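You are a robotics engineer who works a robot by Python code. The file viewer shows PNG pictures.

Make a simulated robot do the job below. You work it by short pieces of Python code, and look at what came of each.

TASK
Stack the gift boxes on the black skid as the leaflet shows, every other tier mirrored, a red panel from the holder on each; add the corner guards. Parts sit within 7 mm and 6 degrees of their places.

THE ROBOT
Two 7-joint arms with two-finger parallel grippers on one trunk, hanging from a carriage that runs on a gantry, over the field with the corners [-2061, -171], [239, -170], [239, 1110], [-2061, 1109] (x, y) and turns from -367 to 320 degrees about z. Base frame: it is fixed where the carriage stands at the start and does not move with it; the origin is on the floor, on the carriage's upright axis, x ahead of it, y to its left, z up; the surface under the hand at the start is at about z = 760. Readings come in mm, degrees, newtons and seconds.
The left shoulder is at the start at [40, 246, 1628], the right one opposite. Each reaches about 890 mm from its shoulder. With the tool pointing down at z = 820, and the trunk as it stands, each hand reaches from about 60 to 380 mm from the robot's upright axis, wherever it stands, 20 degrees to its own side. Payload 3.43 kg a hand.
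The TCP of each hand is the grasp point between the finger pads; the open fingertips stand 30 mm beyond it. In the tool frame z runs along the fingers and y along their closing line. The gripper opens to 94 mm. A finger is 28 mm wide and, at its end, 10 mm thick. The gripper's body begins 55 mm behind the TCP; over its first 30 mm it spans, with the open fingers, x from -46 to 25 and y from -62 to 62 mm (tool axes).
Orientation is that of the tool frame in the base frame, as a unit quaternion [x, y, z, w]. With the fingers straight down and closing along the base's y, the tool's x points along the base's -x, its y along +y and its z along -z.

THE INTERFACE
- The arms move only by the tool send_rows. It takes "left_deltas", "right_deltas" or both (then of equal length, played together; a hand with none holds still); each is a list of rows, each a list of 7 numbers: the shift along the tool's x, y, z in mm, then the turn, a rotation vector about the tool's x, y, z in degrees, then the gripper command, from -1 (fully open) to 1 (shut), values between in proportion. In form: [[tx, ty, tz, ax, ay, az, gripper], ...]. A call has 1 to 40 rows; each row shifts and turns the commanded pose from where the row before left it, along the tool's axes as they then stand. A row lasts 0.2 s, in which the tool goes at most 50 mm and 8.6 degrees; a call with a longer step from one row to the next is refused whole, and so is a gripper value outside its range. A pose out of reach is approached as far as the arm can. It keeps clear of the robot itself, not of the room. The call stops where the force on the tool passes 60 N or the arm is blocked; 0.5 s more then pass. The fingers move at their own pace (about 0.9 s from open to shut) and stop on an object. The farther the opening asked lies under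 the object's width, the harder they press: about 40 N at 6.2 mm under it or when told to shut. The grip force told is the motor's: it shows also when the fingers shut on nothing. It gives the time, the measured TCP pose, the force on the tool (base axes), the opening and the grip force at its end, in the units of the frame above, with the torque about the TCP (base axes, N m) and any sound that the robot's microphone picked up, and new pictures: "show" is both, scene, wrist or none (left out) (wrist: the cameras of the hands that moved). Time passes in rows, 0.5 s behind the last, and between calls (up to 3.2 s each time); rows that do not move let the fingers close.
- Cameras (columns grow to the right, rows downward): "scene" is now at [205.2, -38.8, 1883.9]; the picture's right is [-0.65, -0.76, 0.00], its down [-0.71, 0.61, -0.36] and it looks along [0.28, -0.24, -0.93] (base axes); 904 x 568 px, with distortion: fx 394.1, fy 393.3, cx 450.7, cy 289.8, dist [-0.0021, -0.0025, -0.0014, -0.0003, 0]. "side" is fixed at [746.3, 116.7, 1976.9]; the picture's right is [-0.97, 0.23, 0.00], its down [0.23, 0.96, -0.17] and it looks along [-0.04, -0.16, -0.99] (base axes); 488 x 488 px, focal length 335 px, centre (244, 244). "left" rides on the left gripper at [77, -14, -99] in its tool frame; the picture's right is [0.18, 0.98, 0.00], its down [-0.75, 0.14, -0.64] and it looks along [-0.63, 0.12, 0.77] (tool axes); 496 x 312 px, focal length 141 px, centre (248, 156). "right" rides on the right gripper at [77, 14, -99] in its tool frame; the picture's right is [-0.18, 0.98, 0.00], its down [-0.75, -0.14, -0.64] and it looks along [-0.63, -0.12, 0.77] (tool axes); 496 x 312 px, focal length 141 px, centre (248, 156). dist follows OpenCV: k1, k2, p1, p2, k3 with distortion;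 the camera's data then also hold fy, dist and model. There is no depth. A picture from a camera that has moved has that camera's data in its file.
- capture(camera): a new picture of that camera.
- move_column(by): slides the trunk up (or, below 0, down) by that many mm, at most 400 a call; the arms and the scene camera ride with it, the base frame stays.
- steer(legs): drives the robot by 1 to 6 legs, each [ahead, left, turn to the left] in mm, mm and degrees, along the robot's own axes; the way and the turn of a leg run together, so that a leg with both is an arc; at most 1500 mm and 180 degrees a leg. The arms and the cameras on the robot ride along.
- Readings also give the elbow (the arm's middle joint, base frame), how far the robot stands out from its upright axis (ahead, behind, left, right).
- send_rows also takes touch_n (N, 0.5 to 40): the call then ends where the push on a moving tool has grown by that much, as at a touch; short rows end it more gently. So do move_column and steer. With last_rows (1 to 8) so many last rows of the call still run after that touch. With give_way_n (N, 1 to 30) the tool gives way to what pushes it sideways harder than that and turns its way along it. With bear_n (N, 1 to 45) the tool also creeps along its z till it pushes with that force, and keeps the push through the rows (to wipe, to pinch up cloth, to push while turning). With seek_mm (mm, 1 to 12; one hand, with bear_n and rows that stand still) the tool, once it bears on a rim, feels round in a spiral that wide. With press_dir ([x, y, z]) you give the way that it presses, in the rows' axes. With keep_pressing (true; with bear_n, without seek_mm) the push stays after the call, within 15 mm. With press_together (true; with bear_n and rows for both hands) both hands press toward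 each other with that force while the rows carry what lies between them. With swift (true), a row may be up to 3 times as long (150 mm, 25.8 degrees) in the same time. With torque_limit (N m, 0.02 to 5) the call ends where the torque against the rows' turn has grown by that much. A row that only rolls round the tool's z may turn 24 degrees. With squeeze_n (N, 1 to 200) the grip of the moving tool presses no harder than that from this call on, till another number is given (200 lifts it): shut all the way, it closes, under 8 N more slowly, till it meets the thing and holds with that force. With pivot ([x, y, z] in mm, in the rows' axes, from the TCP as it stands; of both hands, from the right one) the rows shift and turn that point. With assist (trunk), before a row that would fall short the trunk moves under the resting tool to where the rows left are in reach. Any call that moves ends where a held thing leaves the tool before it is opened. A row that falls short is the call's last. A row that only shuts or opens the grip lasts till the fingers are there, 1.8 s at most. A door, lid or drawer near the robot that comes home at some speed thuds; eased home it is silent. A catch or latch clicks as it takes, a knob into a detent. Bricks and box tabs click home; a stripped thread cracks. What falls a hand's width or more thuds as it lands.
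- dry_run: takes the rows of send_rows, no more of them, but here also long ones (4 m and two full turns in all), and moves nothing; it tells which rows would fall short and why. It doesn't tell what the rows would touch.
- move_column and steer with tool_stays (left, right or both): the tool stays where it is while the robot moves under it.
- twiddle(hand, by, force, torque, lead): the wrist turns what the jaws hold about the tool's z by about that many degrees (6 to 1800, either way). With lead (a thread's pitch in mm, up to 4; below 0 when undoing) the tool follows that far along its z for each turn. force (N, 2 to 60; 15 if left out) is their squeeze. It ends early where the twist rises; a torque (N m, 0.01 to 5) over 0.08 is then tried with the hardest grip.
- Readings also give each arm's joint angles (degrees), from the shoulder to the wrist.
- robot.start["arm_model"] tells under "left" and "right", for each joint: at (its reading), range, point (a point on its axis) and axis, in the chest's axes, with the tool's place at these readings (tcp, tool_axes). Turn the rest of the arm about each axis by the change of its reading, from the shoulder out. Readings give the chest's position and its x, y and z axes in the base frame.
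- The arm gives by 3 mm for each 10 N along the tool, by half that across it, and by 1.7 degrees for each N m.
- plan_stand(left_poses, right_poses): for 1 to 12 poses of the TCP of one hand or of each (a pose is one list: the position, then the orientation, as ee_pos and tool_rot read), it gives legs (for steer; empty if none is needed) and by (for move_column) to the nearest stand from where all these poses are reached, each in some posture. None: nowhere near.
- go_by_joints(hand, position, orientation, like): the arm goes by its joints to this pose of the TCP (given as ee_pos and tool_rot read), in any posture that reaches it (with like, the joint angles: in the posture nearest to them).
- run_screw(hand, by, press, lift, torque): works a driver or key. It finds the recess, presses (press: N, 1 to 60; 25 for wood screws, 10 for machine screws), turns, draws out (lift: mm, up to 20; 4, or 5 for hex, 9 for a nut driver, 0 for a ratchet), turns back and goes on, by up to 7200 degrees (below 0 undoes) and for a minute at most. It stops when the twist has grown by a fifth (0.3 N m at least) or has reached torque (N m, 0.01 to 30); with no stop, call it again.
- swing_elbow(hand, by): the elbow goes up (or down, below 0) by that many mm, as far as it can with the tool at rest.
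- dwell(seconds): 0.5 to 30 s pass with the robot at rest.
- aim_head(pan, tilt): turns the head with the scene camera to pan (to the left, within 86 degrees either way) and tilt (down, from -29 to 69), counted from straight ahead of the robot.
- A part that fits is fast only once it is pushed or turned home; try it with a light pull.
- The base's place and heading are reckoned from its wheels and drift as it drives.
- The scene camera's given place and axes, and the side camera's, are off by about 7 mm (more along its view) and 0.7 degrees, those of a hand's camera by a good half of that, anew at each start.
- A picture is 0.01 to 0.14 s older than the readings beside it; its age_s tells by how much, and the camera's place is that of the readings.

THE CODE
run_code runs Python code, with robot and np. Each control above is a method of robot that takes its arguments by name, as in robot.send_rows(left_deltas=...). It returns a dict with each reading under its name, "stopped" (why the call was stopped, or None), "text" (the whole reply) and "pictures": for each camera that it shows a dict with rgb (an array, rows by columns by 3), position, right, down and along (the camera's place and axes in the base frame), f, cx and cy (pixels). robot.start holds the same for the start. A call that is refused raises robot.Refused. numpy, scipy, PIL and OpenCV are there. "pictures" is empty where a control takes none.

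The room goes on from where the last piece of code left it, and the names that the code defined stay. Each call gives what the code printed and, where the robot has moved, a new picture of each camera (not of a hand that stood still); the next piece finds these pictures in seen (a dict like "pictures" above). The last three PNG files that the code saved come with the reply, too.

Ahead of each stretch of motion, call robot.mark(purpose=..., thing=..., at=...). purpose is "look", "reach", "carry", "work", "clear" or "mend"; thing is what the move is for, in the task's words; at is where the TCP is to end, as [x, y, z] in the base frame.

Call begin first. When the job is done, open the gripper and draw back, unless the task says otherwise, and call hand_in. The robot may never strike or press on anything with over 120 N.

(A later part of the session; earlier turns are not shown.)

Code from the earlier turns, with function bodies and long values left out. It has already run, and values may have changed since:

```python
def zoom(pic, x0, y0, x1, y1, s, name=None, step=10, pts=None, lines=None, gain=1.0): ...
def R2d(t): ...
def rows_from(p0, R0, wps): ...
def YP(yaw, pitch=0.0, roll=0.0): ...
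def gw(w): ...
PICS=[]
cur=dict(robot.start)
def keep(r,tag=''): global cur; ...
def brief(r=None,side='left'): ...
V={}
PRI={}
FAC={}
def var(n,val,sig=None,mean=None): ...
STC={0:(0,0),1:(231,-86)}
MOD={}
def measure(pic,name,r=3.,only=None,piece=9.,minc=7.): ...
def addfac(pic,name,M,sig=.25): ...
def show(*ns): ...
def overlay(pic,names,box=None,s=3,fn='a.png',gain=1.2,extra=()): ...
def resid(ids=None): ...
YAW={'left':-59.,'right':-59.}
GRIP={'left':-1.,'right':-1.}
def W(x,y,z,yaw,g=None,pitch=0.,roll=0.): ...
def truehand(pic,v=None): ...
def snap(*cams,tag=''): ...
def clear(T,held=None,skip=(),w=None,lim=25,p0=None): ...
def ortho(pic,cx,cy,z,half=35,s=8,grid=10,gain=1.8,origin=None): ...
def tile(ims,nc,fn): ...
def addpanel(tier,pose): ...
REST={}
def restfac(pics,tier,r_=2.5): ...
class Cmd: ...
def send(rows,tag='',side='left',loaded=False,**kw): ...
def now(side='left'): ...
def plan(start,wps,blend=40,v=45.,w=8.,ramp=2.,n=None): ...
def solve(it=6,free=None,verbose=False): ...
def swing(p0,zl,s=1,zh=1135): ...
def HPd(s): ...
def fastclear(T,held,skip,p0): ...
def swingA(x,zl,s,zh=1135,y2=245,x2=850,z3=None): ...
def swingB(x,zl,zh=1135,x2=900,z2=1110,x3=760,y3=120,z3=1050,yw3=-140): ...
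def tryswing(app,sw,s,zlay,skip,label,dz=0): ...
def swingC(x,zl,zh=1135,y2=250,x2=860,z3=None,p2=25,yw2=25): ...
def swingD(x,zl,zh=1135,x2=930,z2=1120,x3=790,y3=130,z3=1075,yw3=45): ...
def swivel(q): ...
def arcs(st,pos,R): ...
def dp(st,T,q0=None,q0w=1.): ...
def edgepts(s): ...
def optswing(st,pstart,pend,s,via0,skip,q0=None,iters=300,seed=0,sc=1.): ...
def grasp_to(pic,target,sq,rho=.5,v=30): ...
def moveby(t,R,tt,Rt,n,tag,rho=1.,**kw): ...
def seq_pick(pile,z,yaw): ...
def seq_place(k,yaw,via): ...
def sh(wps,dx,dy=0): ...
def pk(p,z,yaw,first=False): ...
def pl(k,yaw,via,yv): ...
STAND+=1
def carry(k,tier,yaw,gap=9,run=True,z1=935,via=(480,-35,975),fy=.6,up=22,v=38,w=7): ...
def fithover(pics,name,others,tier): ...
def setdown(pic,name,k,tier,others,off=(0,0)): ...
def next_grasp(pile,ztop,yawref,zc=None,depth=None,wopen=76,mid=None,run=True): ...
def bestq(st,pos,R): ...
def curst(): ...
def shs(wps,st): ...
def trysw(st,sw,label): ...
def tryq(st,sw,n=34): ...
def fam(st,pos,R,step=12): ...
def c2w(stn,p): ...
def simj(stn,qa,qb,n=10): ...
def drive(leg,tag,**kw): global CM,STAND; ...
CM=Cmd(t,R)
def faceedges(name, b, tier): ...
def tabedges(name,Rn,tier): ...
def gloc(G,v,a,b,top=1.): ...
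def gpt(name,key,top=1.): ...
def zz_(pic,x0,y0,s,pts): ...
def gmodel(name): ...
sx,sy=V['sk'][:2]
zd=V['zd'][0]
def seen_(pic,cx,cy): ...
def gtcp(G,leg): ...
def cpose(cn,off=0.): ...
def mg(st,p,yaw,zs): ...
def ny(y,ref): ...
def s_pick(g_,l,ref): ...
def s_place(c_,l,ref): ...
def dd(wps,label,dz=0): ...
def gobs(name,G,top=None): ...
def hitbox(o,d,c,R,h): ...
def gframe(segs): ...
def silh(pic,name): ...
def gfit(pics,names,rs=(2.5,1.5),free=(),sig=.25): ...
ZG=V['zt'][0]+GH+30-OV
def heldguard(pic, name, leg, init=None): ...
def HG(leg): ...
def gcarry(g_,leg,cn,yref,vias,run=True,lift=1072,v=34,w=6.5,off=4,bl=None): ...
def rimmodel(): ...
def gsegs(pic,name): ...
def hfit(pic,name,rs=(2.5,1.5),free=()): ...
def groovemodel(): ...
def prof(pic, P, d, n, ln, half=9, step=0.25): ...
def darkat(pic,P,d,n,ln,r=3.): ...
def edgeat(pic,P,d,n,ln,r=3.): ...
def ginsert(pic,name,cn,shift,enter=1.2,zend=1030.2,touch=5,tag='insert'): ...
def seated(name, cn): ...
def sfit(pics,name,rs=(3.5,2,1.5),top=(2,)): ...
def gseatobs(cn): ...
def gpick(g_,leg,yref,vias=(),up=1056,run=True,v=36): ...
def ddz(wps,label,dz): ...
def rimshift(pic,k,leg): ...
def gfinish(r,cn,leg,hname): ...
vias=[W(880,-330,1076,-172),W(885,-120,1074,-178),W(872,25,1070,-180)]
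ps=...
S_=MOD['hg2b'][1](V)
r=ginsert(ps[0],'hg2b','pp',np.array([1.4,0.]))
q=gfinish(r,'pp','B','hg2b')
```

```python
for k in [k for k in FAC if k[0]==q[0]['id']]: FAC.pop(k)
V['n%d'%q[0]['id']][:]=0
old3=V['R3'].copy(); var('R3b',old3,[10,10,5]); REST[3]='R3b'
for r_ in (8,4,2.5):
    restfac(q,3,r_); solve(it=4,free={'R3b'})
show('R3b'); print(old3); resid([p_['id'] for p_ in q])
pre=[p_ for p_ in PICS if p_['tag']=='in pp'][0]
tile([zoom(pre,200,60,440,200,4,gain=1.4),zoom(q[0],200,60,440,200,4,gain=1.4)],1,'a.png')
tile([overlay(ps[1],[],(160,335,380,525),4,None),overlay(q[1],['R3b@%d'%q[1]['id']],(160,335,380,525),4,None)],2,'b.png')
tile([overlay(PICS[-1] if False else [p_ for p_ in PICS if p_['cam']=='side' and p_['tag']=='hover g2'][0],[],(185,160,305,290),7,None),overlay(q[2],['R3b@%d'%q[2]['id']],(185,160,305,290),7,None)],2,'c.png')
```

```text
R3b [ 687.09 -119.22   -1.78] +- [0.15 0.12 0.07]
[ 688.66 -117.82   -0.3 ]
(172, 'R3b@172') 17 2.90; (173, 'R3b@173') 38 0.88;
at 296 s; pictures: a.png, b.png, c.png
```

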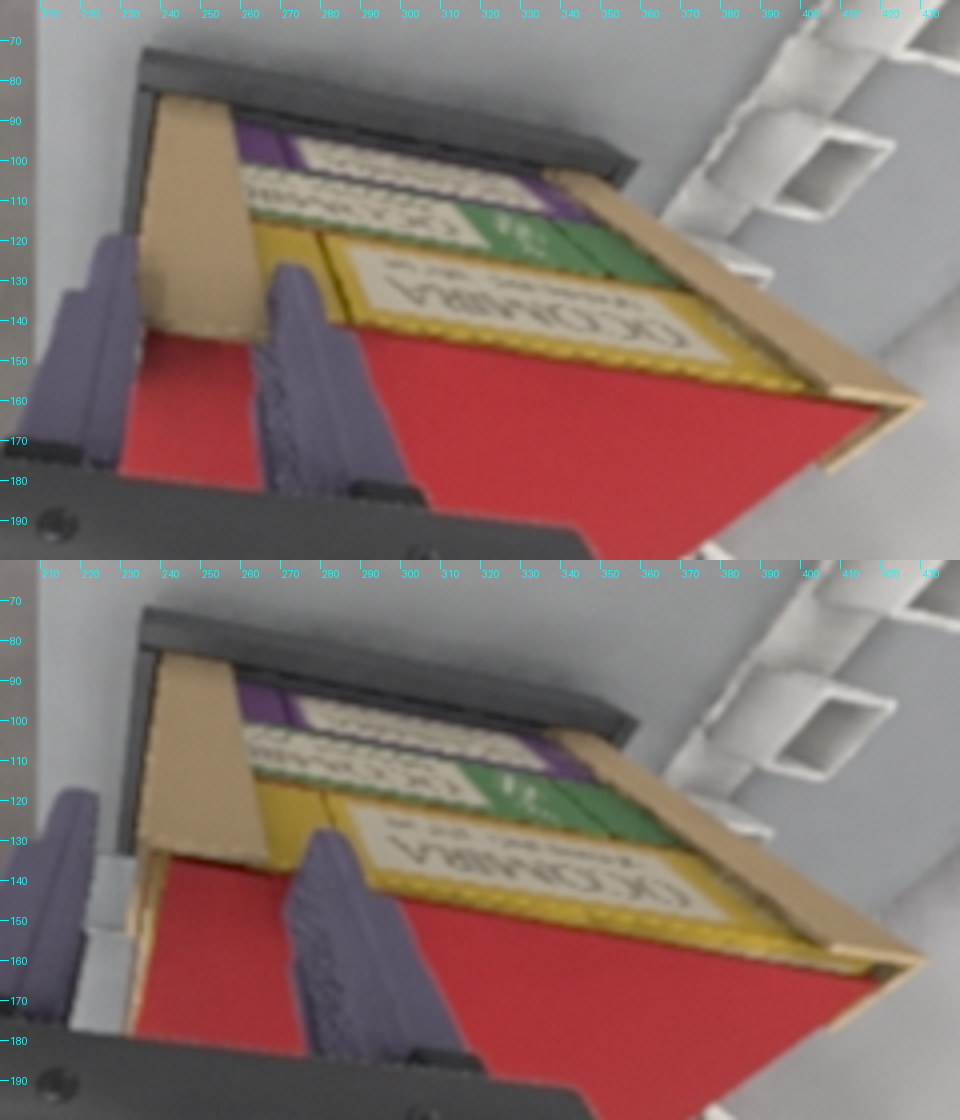

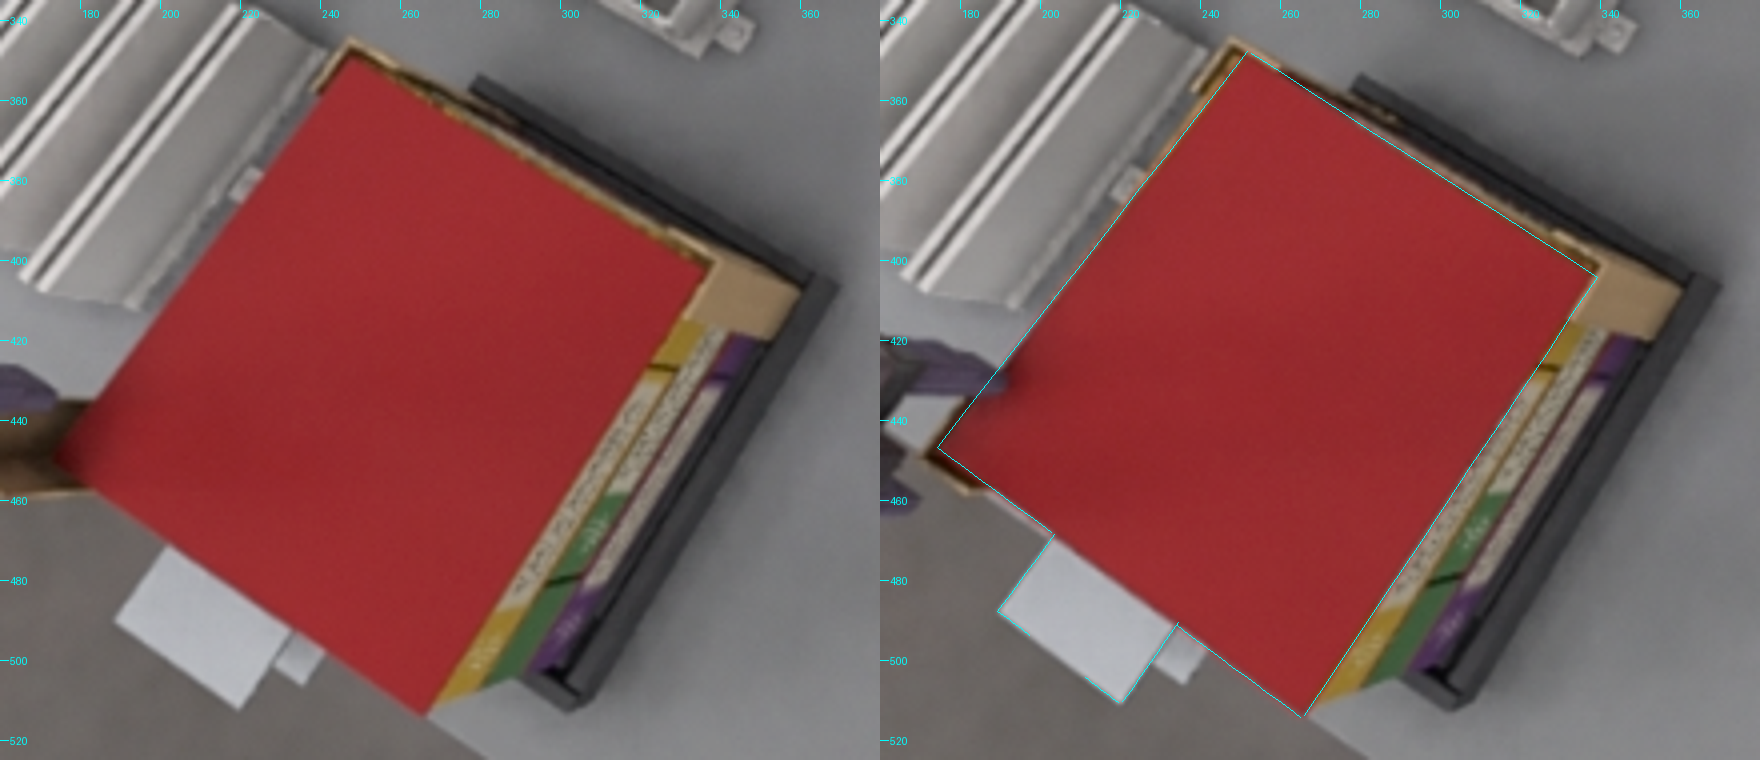

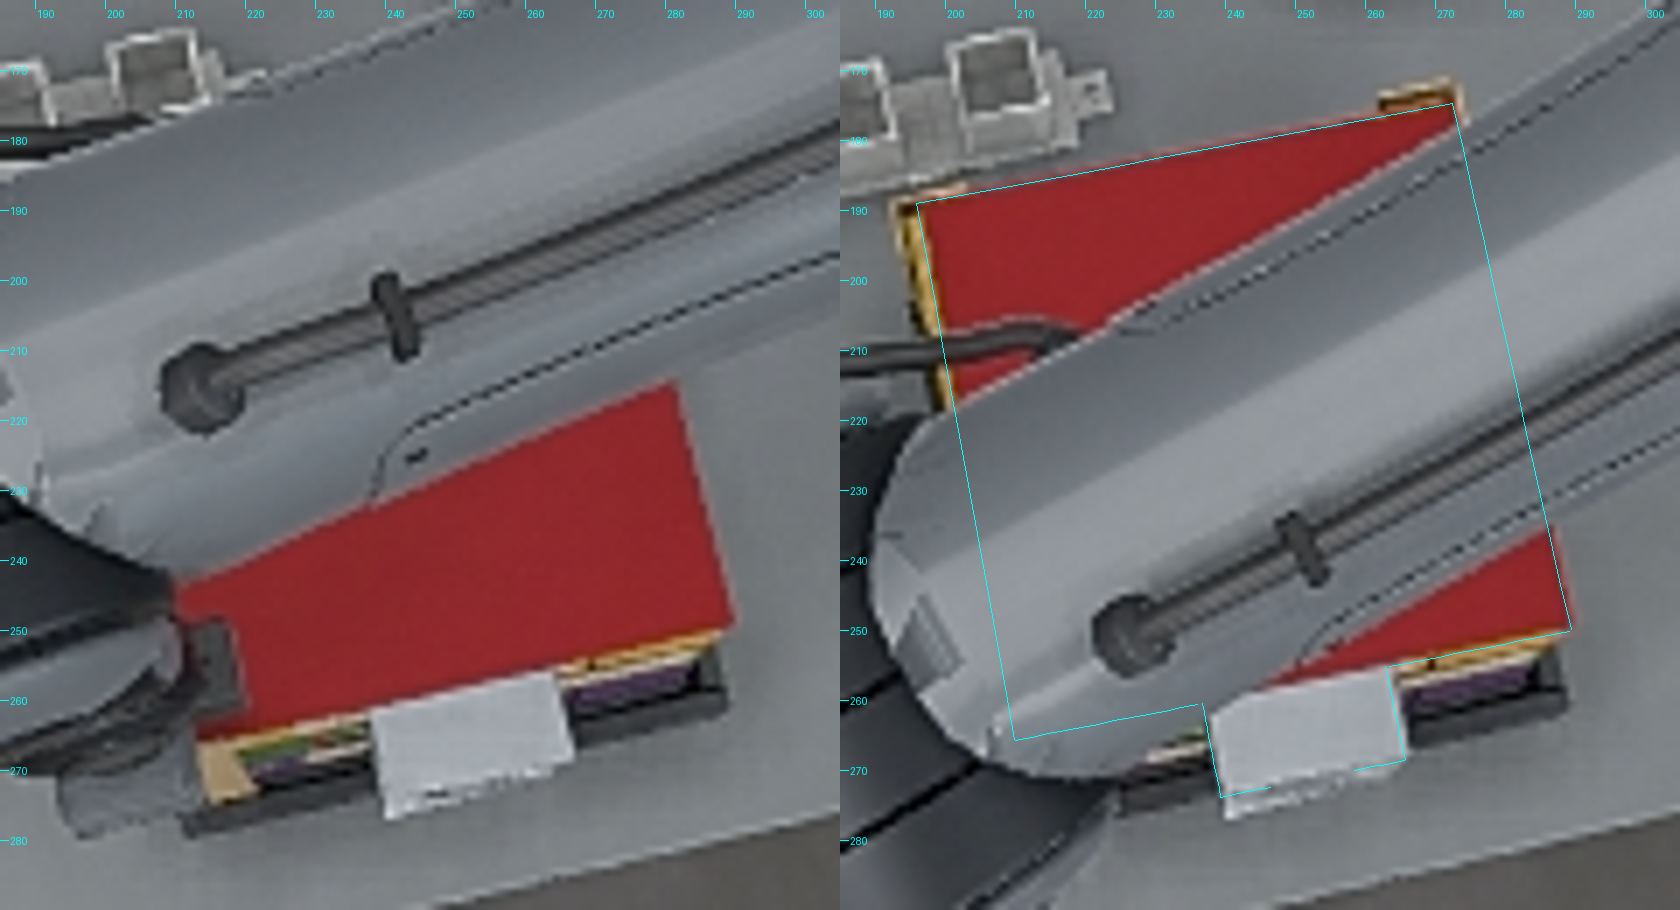

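```python
robot.mark(purpose='mend',thing='red panel',at=[float(a) for a in CM.t])
r=send([[0]*6+[gw(44)]],'drag back')
q3=snap('left','scene','side',tag='panel back'); var('R3c',V['R3b'],[10,10,5]); REST[3]='R3c'
for r_ in (4,2.5):
    restfac(q3[1:2],3,r_); solve(it=4,free={'R3c'})
show('R3c'); resid([p_['id'] for p_ in q3])
tile([zoom(pre,200,60,440,200,4,gain=1.4),zoom(q3[0],200,60,440,200,4,gain=1.4)],1,'a.png')
tile([overlay(q3[1],['R3c@%d'%q3[1]['id']],(160,335,380,525),4,None),overlay(q3[2],[],(185,160,305,270),7,None)],2,'b.png')
```

```text
t 297.2 stop: None | pos [ 812.4  -14.  1030.7] ypr [179.89  -0.12  -0.46] w 44.4 gf 0.5 F [-0.3, -1.2, 4.3] T [-0.12, -0.01, 0.0] 
   q [-42.1, 93.2, -33.7, 100.4, -14.2, -7.3, -15.3] chest [240.1, -85.2, 1590.3]
   reading - command [ 0.99 -1.85  0.47 -0.07  0.13 -0.28]
R3c [ 687.55 -118.47   -1.36] +- [0.15 0.13 0.08]
(176, 'R3c@176') 38 0.61;
at 297 s; pictures: scene, left, side, a.png, b.png
```

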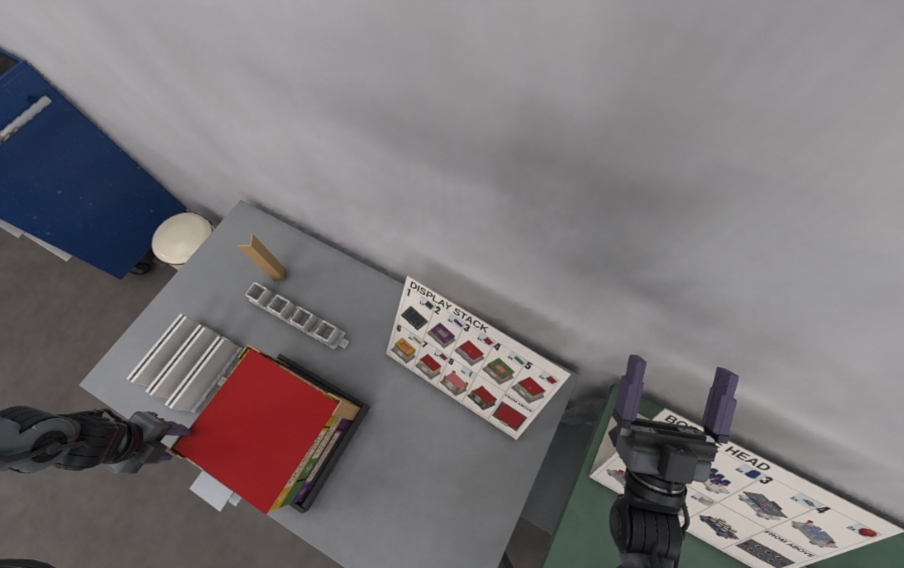

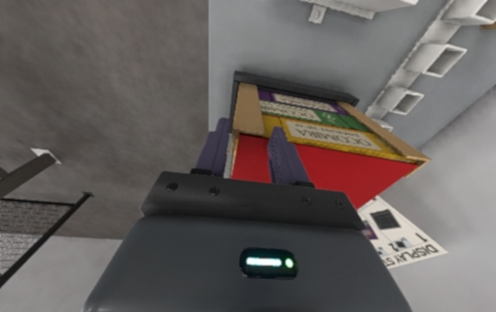

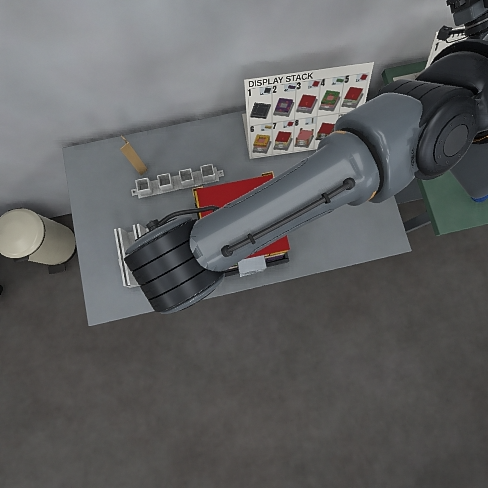

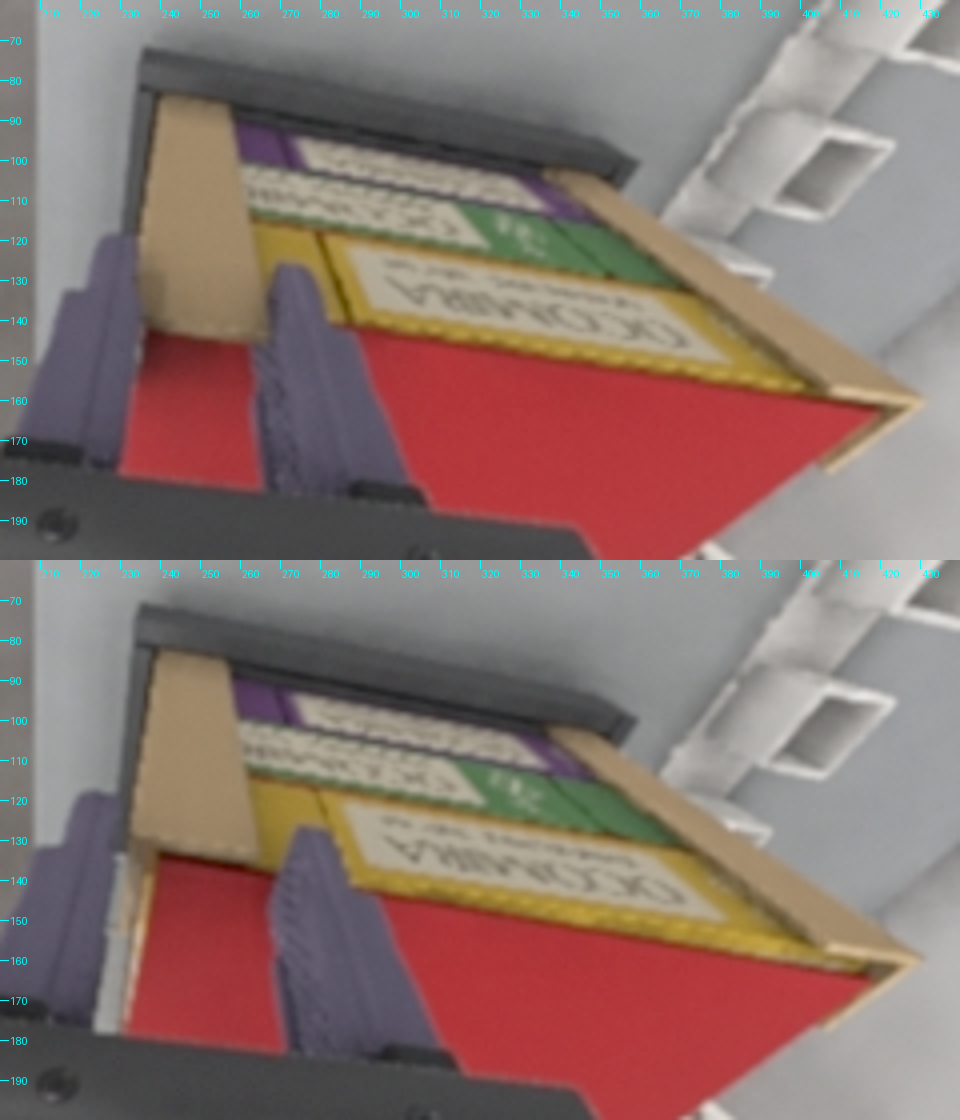

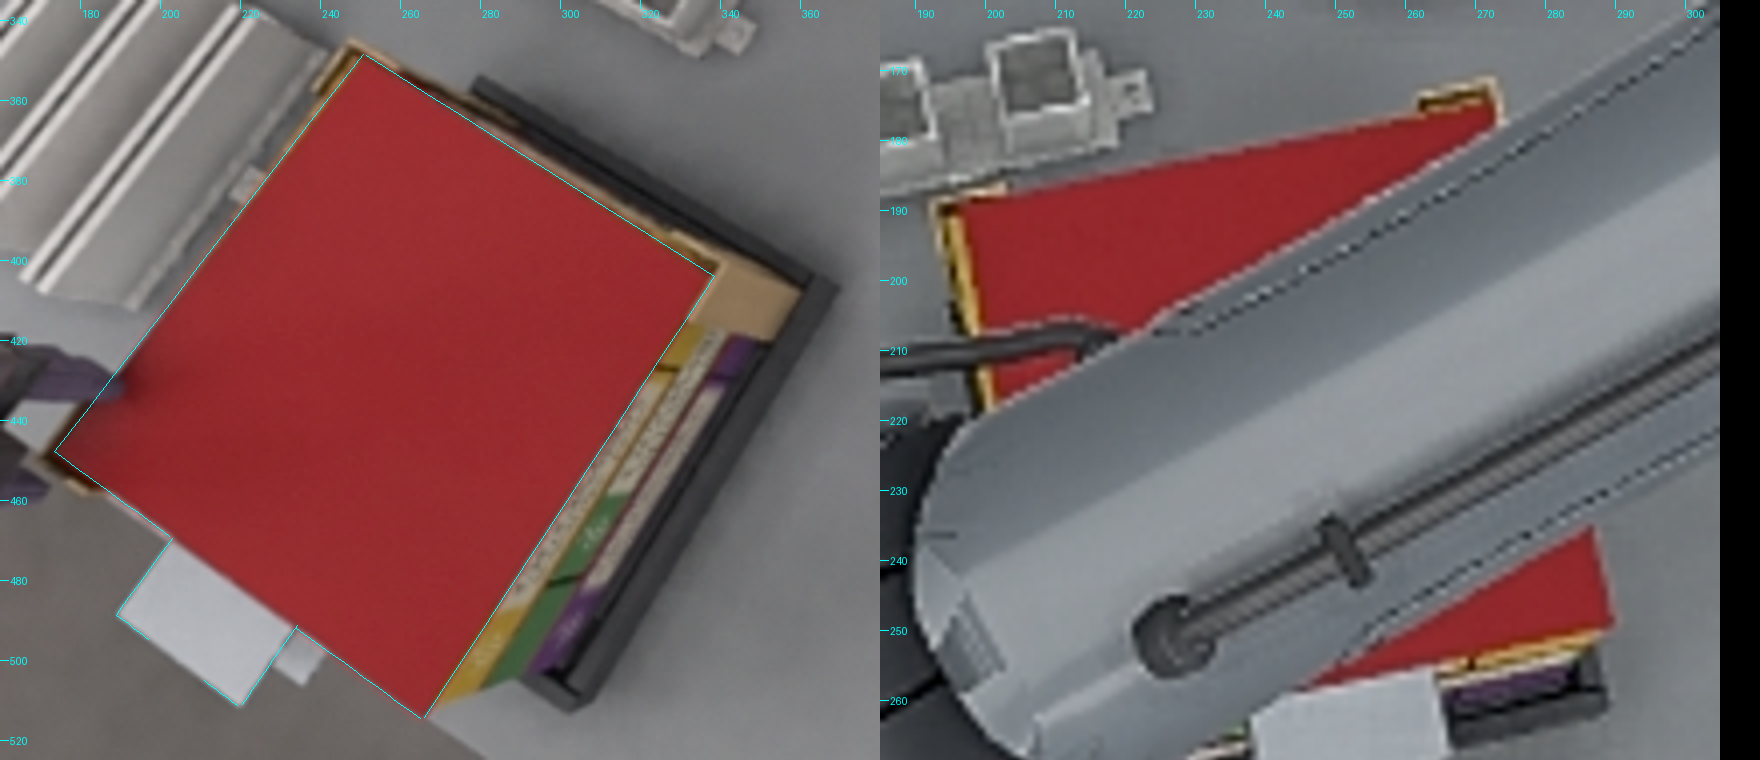

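```python
t=CM.t.copy(); g=GRIP['left']
r=send(rows_from(t,CM.R,[(t+[0,d_,0],CM.R,g) for d_ in (1,2.5,3.6)]),'drag back 2')
q3=snap('left','scene','side',tag='panel back 2'); var('R3d',V['R3c'],[10,10,5]); REST[3]='R3d'
for r_ in (4,2.5):
    restfac(q3[1:2],3,r_); solve(it=4,free={'R3d'})
show('R3d'); resid([p_['id'] for p_ in q3])
def corners(n): x,y,th=V[n]; return (np.array([[1,1],[1,-1],[-1,-1],[-1,1]])*119.3@R2d(th).T+[x-sx,y-sy]).round(1).tolist()
print(corners('R3d'),corners('R3'))
tile([zoom(pre,200,60,440,200,4,gain=1.4),zoom(q3[0],200,60,440,200,4,gain=1.4)],1,'a.png')
```

```text
t 298.2 stop: None | pos [ 812.3  -10.3 1030.4] ypr [179.89  -0.34  -0.57] w 44.5 gf 1.0 F [-0.6, -1.5, 2.7] T [-0.14, 0.05, -0.01] 
   q [-42.5, 93.5, -34.3, 100.3, -13.1, -6.9, -15.4] chest [240.0, -85.2, 1590.3]
   reading - command [ 0.74 -1.54  0.12 -0.29  0.24 -0.26]
R3d [ 688.34 -117.75   -0.92] +- [0.16 0.13 0.08]
(179, 'R3d@179') 38 0.64; 
[[120.2, 119.8], [116.4, -118.8], [-122.2, -115.0], [-118.3, 123.6]] [[119.3, 121.0], [118.0, -117.6], [-120.6, -116.4], [-119.3, 122.2]]
at 298 s; pictures: scene, left, side, a.png
```

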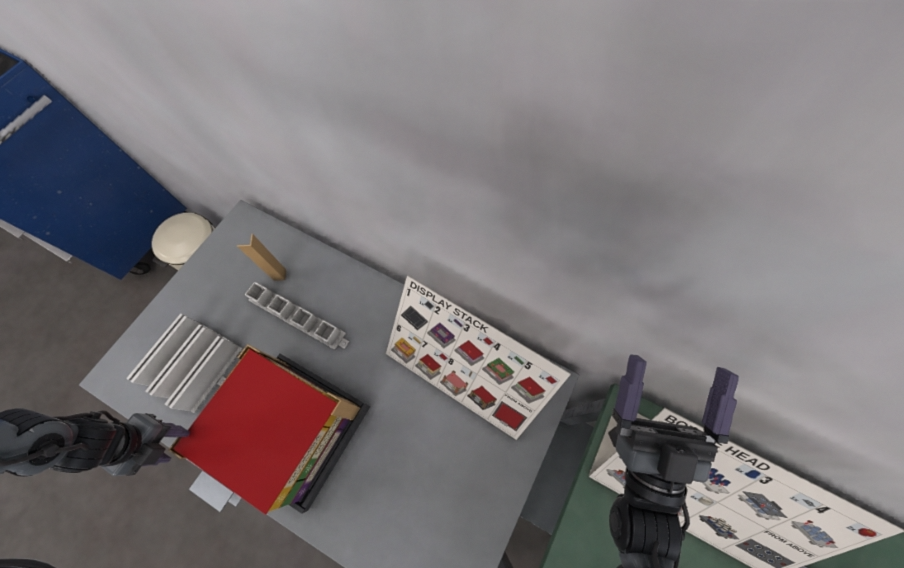

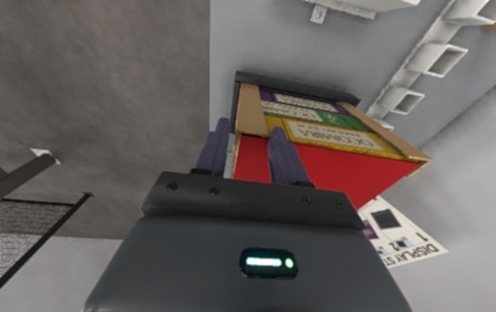

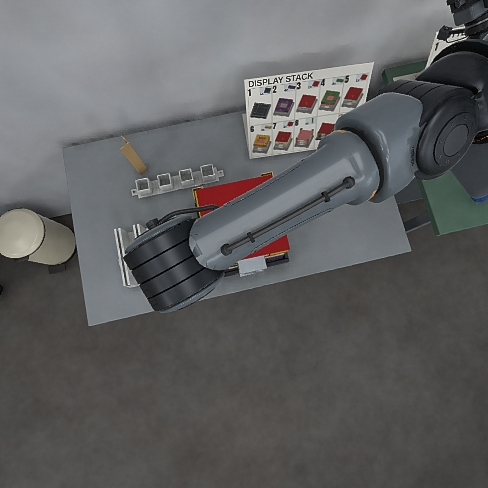

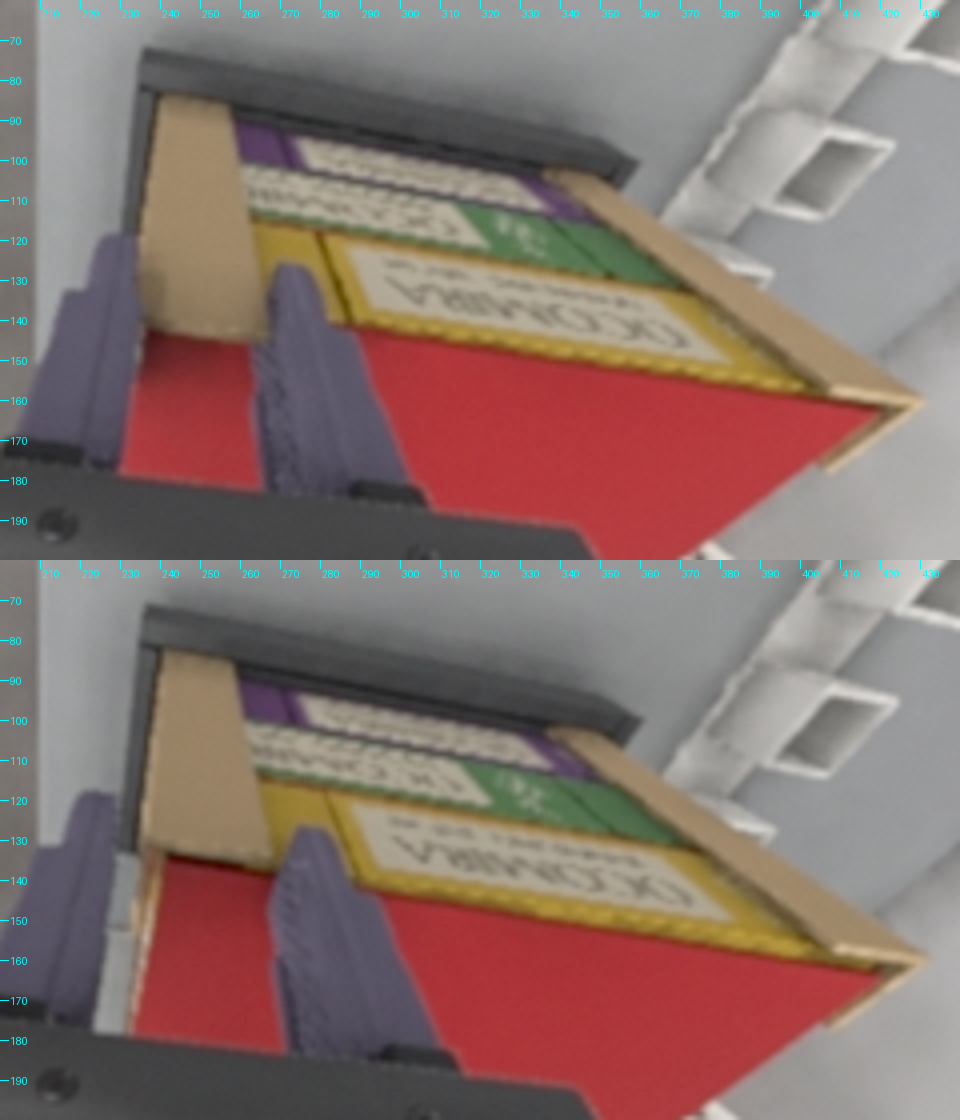

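```python
addpanel(3,[V['R3d'][0],V['R3d'][1],0,V['R3d'][2]])
c0=curst(); print(c0)
def lastseq(leg,yp,ye):
    ym=lambda u:yp+(ye-yp)*u
    return s_pick('G_1',leg,yp)+[W(905,-300,1076,ym(.2)),W(895,-100,1076,ym(.4)),W(880,70,1076,ym(.6)),W(690,115,1076,ym(.9)),W(*gtcp(cpose('mp',30),leg)[0],1070,ye)]+s_place('mp',leg,ye)+[W(520,120,1150,ye)]
for hd in (-85,-92,-100):
  for z in (1560,1575,1590):
    st_=np.array([237,-166,hd,z]); 
    for leg,yp,ye in (('B',-59,-90),):
        wps=[W(812,-12,1075,-180)]+shs(lastseq(leg,yp,ye),st_); dd(wps,str((hd,z,leg)))
```

```text
[ 240.    -85.2   -70.08 1590.3 ]
(-85, 1560, 'B') OK
(-85, 1575, 'B') OK
(-85, 1590, 'B') OK
(-92, 1560, 'B') OK
(-92, 1575, 'B') OK
(-92, 1590, 'B') OK
(-100, 1560, 'B') OK
(-100, 1575, 'B') OK
(-100, 1590, 'B') OK
at 298 s; pictures: scene, side
```

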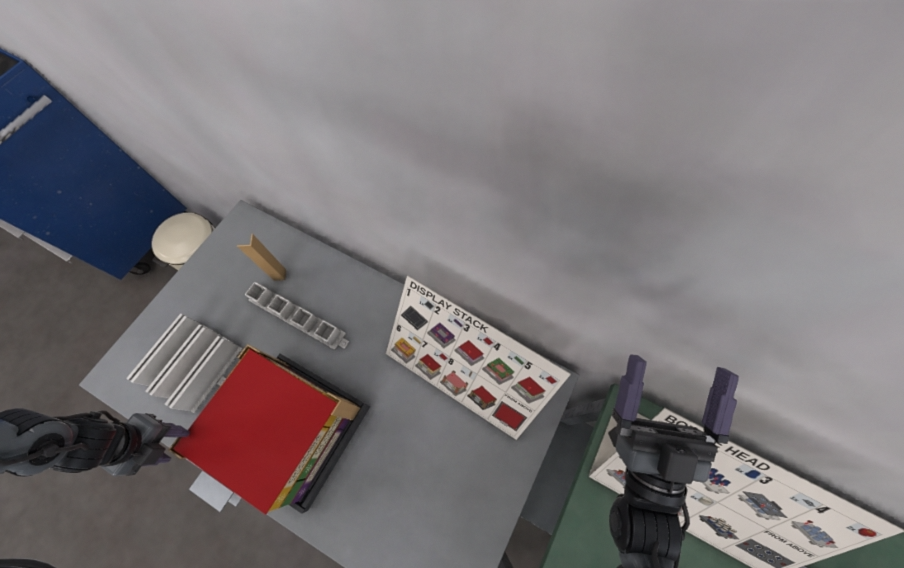

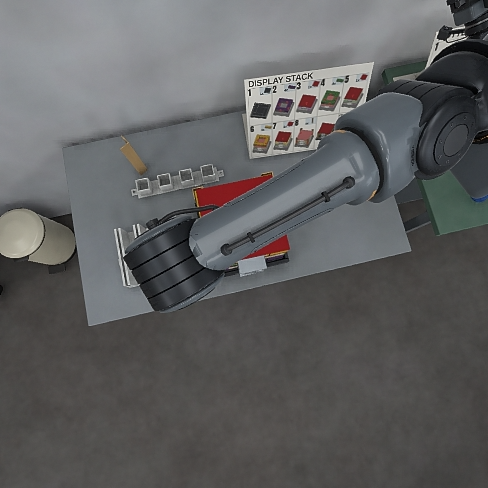

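```python
st=np.array([237,-166,-97,c0[3]]); p,yw=gtcp(V['G_1'],'B'); yw=ny(yw,-60); g=gw(54)
tg=shs([W(*p,1052,yw,g)],st)[0]; print(np.round(tg,1)); p0=now()
wps=[W(p0[0],p0[1],1066,p0[3]),W(900,0,1068,-125,g),tg]
rows,T=plan(p0,wps,[16,50],v=40,w=8,ramp=2.5); clear(T[1:],p0=T[0]); print(T[:3].round(2))
rows2=rows+rows_from(T[-1][:3],YP(*T[-1][3:6]),[(np.array(w_[:3]),YP(*w_[3:6]),1) for w_ in shs(lastseq('B',yw,-90),st)])
d=robot.dry_run(left_deltas=rows2)['text']; print(len(rows),len(rows2),d)
if 'every row' in d:
    robot.mark(purpose='reach',thing='corner guard',at=[float(p[0]),float(p[1]),float(ZG)])
    YAW['left']=tg[3]; r=send(rows,'toward g1'); q4=snap('left','scene','side',tag='three guards')
    print(dd(shs(lastseq('B',yw,-90),st),'rest'))
```

```text
[1043.    14.3 1052.   -32.1    0.     0.    -0.1]
   clearance: [(14.3, 'hand', 'Sppb', (813, -8, 1043)), (15.4, 'hand', 'sheet3', (813, -8, 1043)), (16.3, 'hand', 'Sppa', (813, -8, 1043)), (19.5, 'hand', 'B3_1', (813, -8, 1043))]
[[ 812.95   -8.16 1038.04 -179.9    -0.05   -0.27    0.06]
 [ 815.07   -7.96 1060.46 -178.56   -0.01   -0.05    0.06]
 [ 827.42   -6.8  1066.33 -170.77    0.      0.      0.03]]
22 34 every row is in reach
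t 303.0 stop: None | pos [1041.8   13.9 1052.3] ypr [-32.41   0.36   0.01] w 54.4 gf 0.0 F [-0.2, 0.4, 0.5] T [0.0, 0.03, -0.01] 
   q [7.0, 70.4, -38.7, 31.7, -56.2, 14.3, 81.5] chest [239.4, -84.0, 1590.6]
   reading - command [ 0.05  0.22  0.3  -0.3   0.21 -0.33]
rest OK
True
at 303 s; pictures: scene, left, side
```

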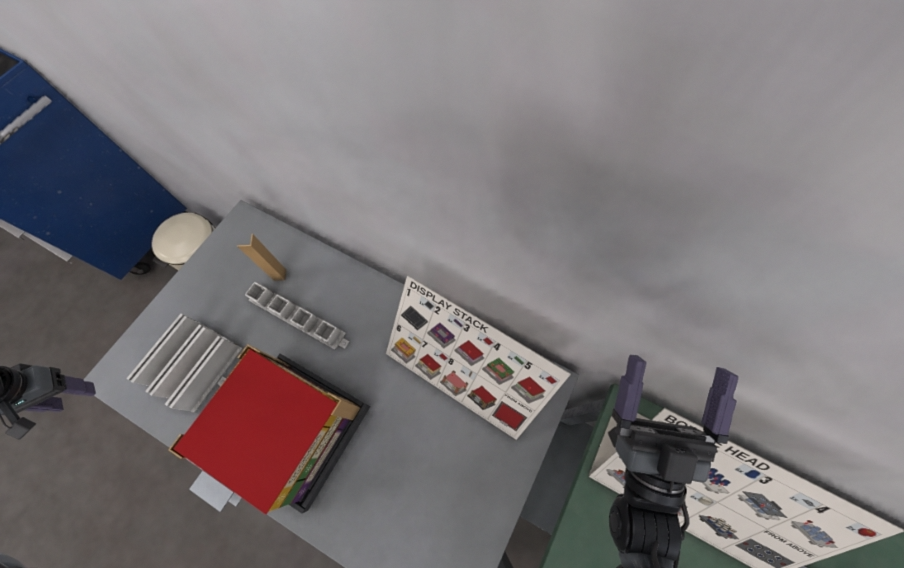

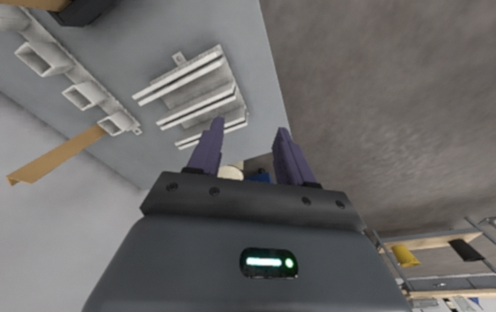

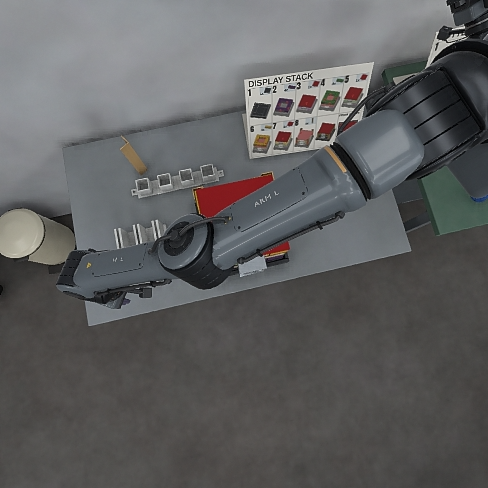

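```python
c0=np.array([239.6,-84.6,-70.08]); d=R2d(97)@(np.array([236.5,-165])-c0[:2]); legs=[[0.,0.,float(-97-c0[2])],[float(d[0]),float(d[1]),0.]]; print(legs)
r=keep(robot.steer(legs=legs),'to last guard'); brief(r); print('stopped:',r['stopped'],r['robot x, y, heading'],[l for l in r['text'].split('\n') if 'cut' in l or 'heard' in l or 'bump' in l])
prev=V['st%d'%STAND].copy(); STAND+=1; STC[STAND]=tuple(r['chest position'][:2]); var('st%d'%STAND,prev,[4,4,.5]); YAW['left']=yw
ps=snap('left','scene','side',tag='over g1'); print(curst())
S_='st%d'%STAND
for r_ in (5,3,2):
    restfac(ps[1:2],3,r_); addfac(ps[0],'G_1',measure(ps[0],'G_1',r=r_,only=silh(ps[0],'G_1'),minc=12),sig=.3)
    solve(it=4,free={S_,'n%d'%ps[0]['id'],'n%d'%ps[1]['id']}); show(S_)
resid([p_['id'] for p_ in ps]); overlay(ps[0],['G_1'],(190,40,320,190),6,'a.png'); print(truehand(ps[0])[0],gtcp(V['G_1'],'B'))
```

```text
[[0.0, 0.0, -26.92], [80.17850555651826, 6.721402139685757, 0.0]]
t 305.6 stop: None | pos [ 994.8 -444.7 1052.6] ypr [-59.08   0.2   -0.11] w 54.4 gf 0.1 F [-0.8, -0.5, -0.6] T [0.02, 0.02, -0.04] 
   q [6.3, 70.6, -38.0, 32.2, -56.1, 14.0, 82.2] chest [236.1, -164.8, 1591.0]
stopped: None [235.0, -165.7, -97.3] []
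[ 236.1  -164.8   -97.24 1591.  ]
st4 [ 1.01  1.19 -0.03] +- [0.78 1.53 0.12]
st4 [ 1.01  1.19 -0.03] +- [0.78 1.53 0.12]
st4 [ 0.88  1.22 -0.04] +- [0.78 1.53 0.12]
(185, 'R3d@185') 19 0.80; (184, 'G_1') 13 1.05; 
[ 994.57 -443.99 1052.73] (array([ 998.09, -440.83]), np.float64(-59.03575319399502))
at 306 s; pictures: scene, right, left, side, a.png
```

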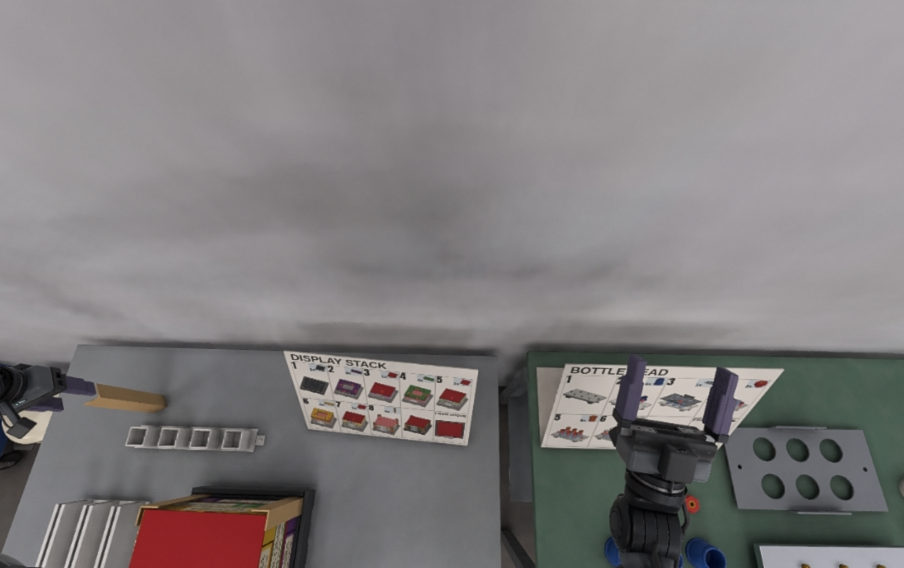

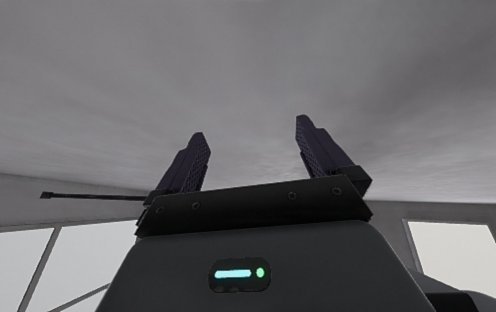

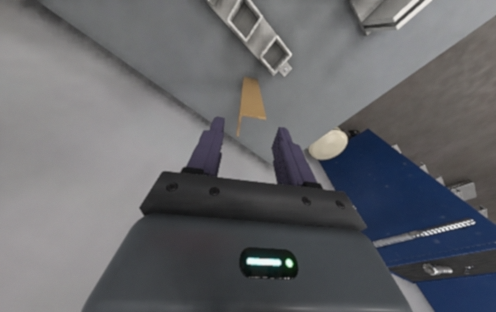

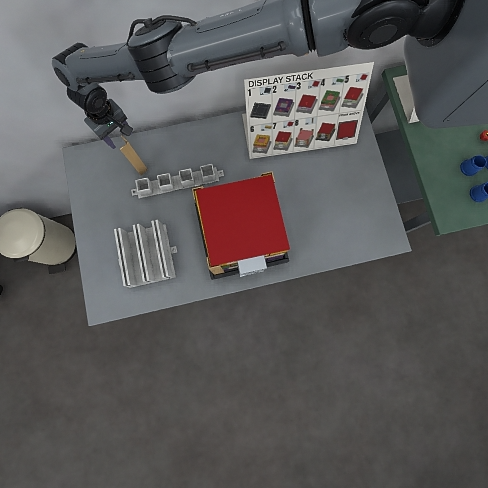

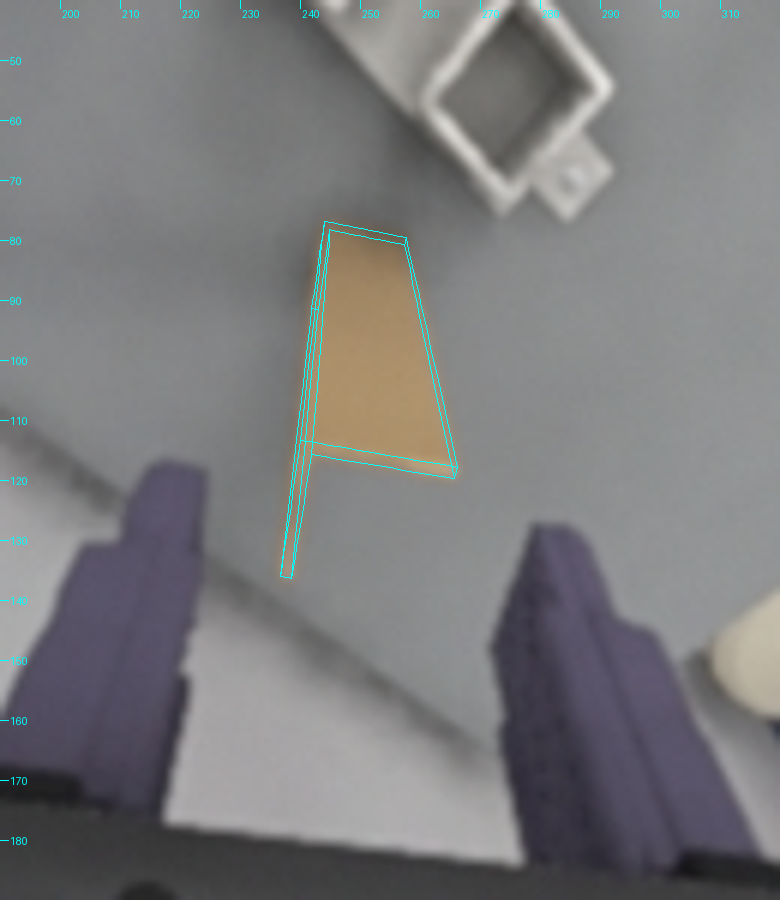

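```python
print(cur['left_elbow'],cur['stands out'])
t,R=truehand(ps[0]); CM=Cmd(t,R); CM.P[3:,3:]*=.5
p,yw=gtcp(V['G_1'],'B'); yw=ny(yw,-60)
rows,T=plan(now(),[W(*p,1025,yw),W(*p,ZG,yw)],12,v=20,ramp=1.5); d=robot.dry_run(left_deltas=rows)['text']; print(len(rows),d); clear(T)
if 'every row' in d:
    r=send(rows+[[0]*6+[GRIP['left']],[0]*6+[1.]],'grasp g1',squeeze_n=28)
    q=snap('left',tag='grip g1'); heldguard(q,'hg1a','B'); hfit(q,'hg1a'); show('hg1a'); overlay(q,['hg1a'],(200,50,310,190),6,'a.png'); print(truehand(q)[0])
    ym=lambda u:yw+(-90-yw)*u
    vias=[W(905,-300,1076,ym(.2)),W(892,75,1076,ym(.6)),W(690,112,1076,ym(.9)),W(600,80,1072,-90)]
    gcarry('G_1','B','mp',-90,vias,run=False,lift=1076,off=5,v=38)
```

```text
[776.6, -315.9, 1462.3] [347.0, 272.0, 843.0, 314.0]
5 every row is in reach
   clearance: [(9.6, 'hand', 'G_1a', (998, -440, 1006)), (9.7, 'hand', 'G_1b', (998, -440, 1006))]
t 308.6 stop: None | pos [ 997.2 -440.6  993. ] ypr [-59.18  -0.01  -0.26] w 34.3 gf 25.6 F [-0.7, -0.4, 0.5] T [0.01, -0.01, -0.03] 
   q [24.2, 58.0, -92.9, 12.6, -29.5, 41.9, 109.0] chest [236.1, -165.0, 1591.0]
   reading - command [-0.19  0.95  0.02 -0.21 -0.14 -0.18]
   edges {11: 6, 17: 2, 3: 4, 6: 5}
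hg1a [  3.31 -17.4   10.94  -0.17  -0.98  -0.63] +- [0.73 0.29 0.93 0.15 0.16 0.67]
[ 997.72 -439.53  992.43]
   clearance: [(4.8, 'held', 'sheet3', (575, 9, 1061)), (7.4, 'held', 'sheet2', (575, 9, 1061)), (8.5, 'held', 'B1_2', (575, 9, 1061)), (8.6, 'held', 'sheet1', (575, 9, 1061)), (8.8, 'held', 'B2_1', (575, 9, 1061)), (9.5, 'held', 'B3_2', (575, 9, 1061)), (10.0, 'held', 'skid', (575, 9, 1061)), (22.6, 'held', 'cups', (992, -431, 1062)), (24.1, 'held', 'stab3', (662, 100, 1074))]
29 every row is in reach
at 309 s; pictures: scene, left, side, a.png
```

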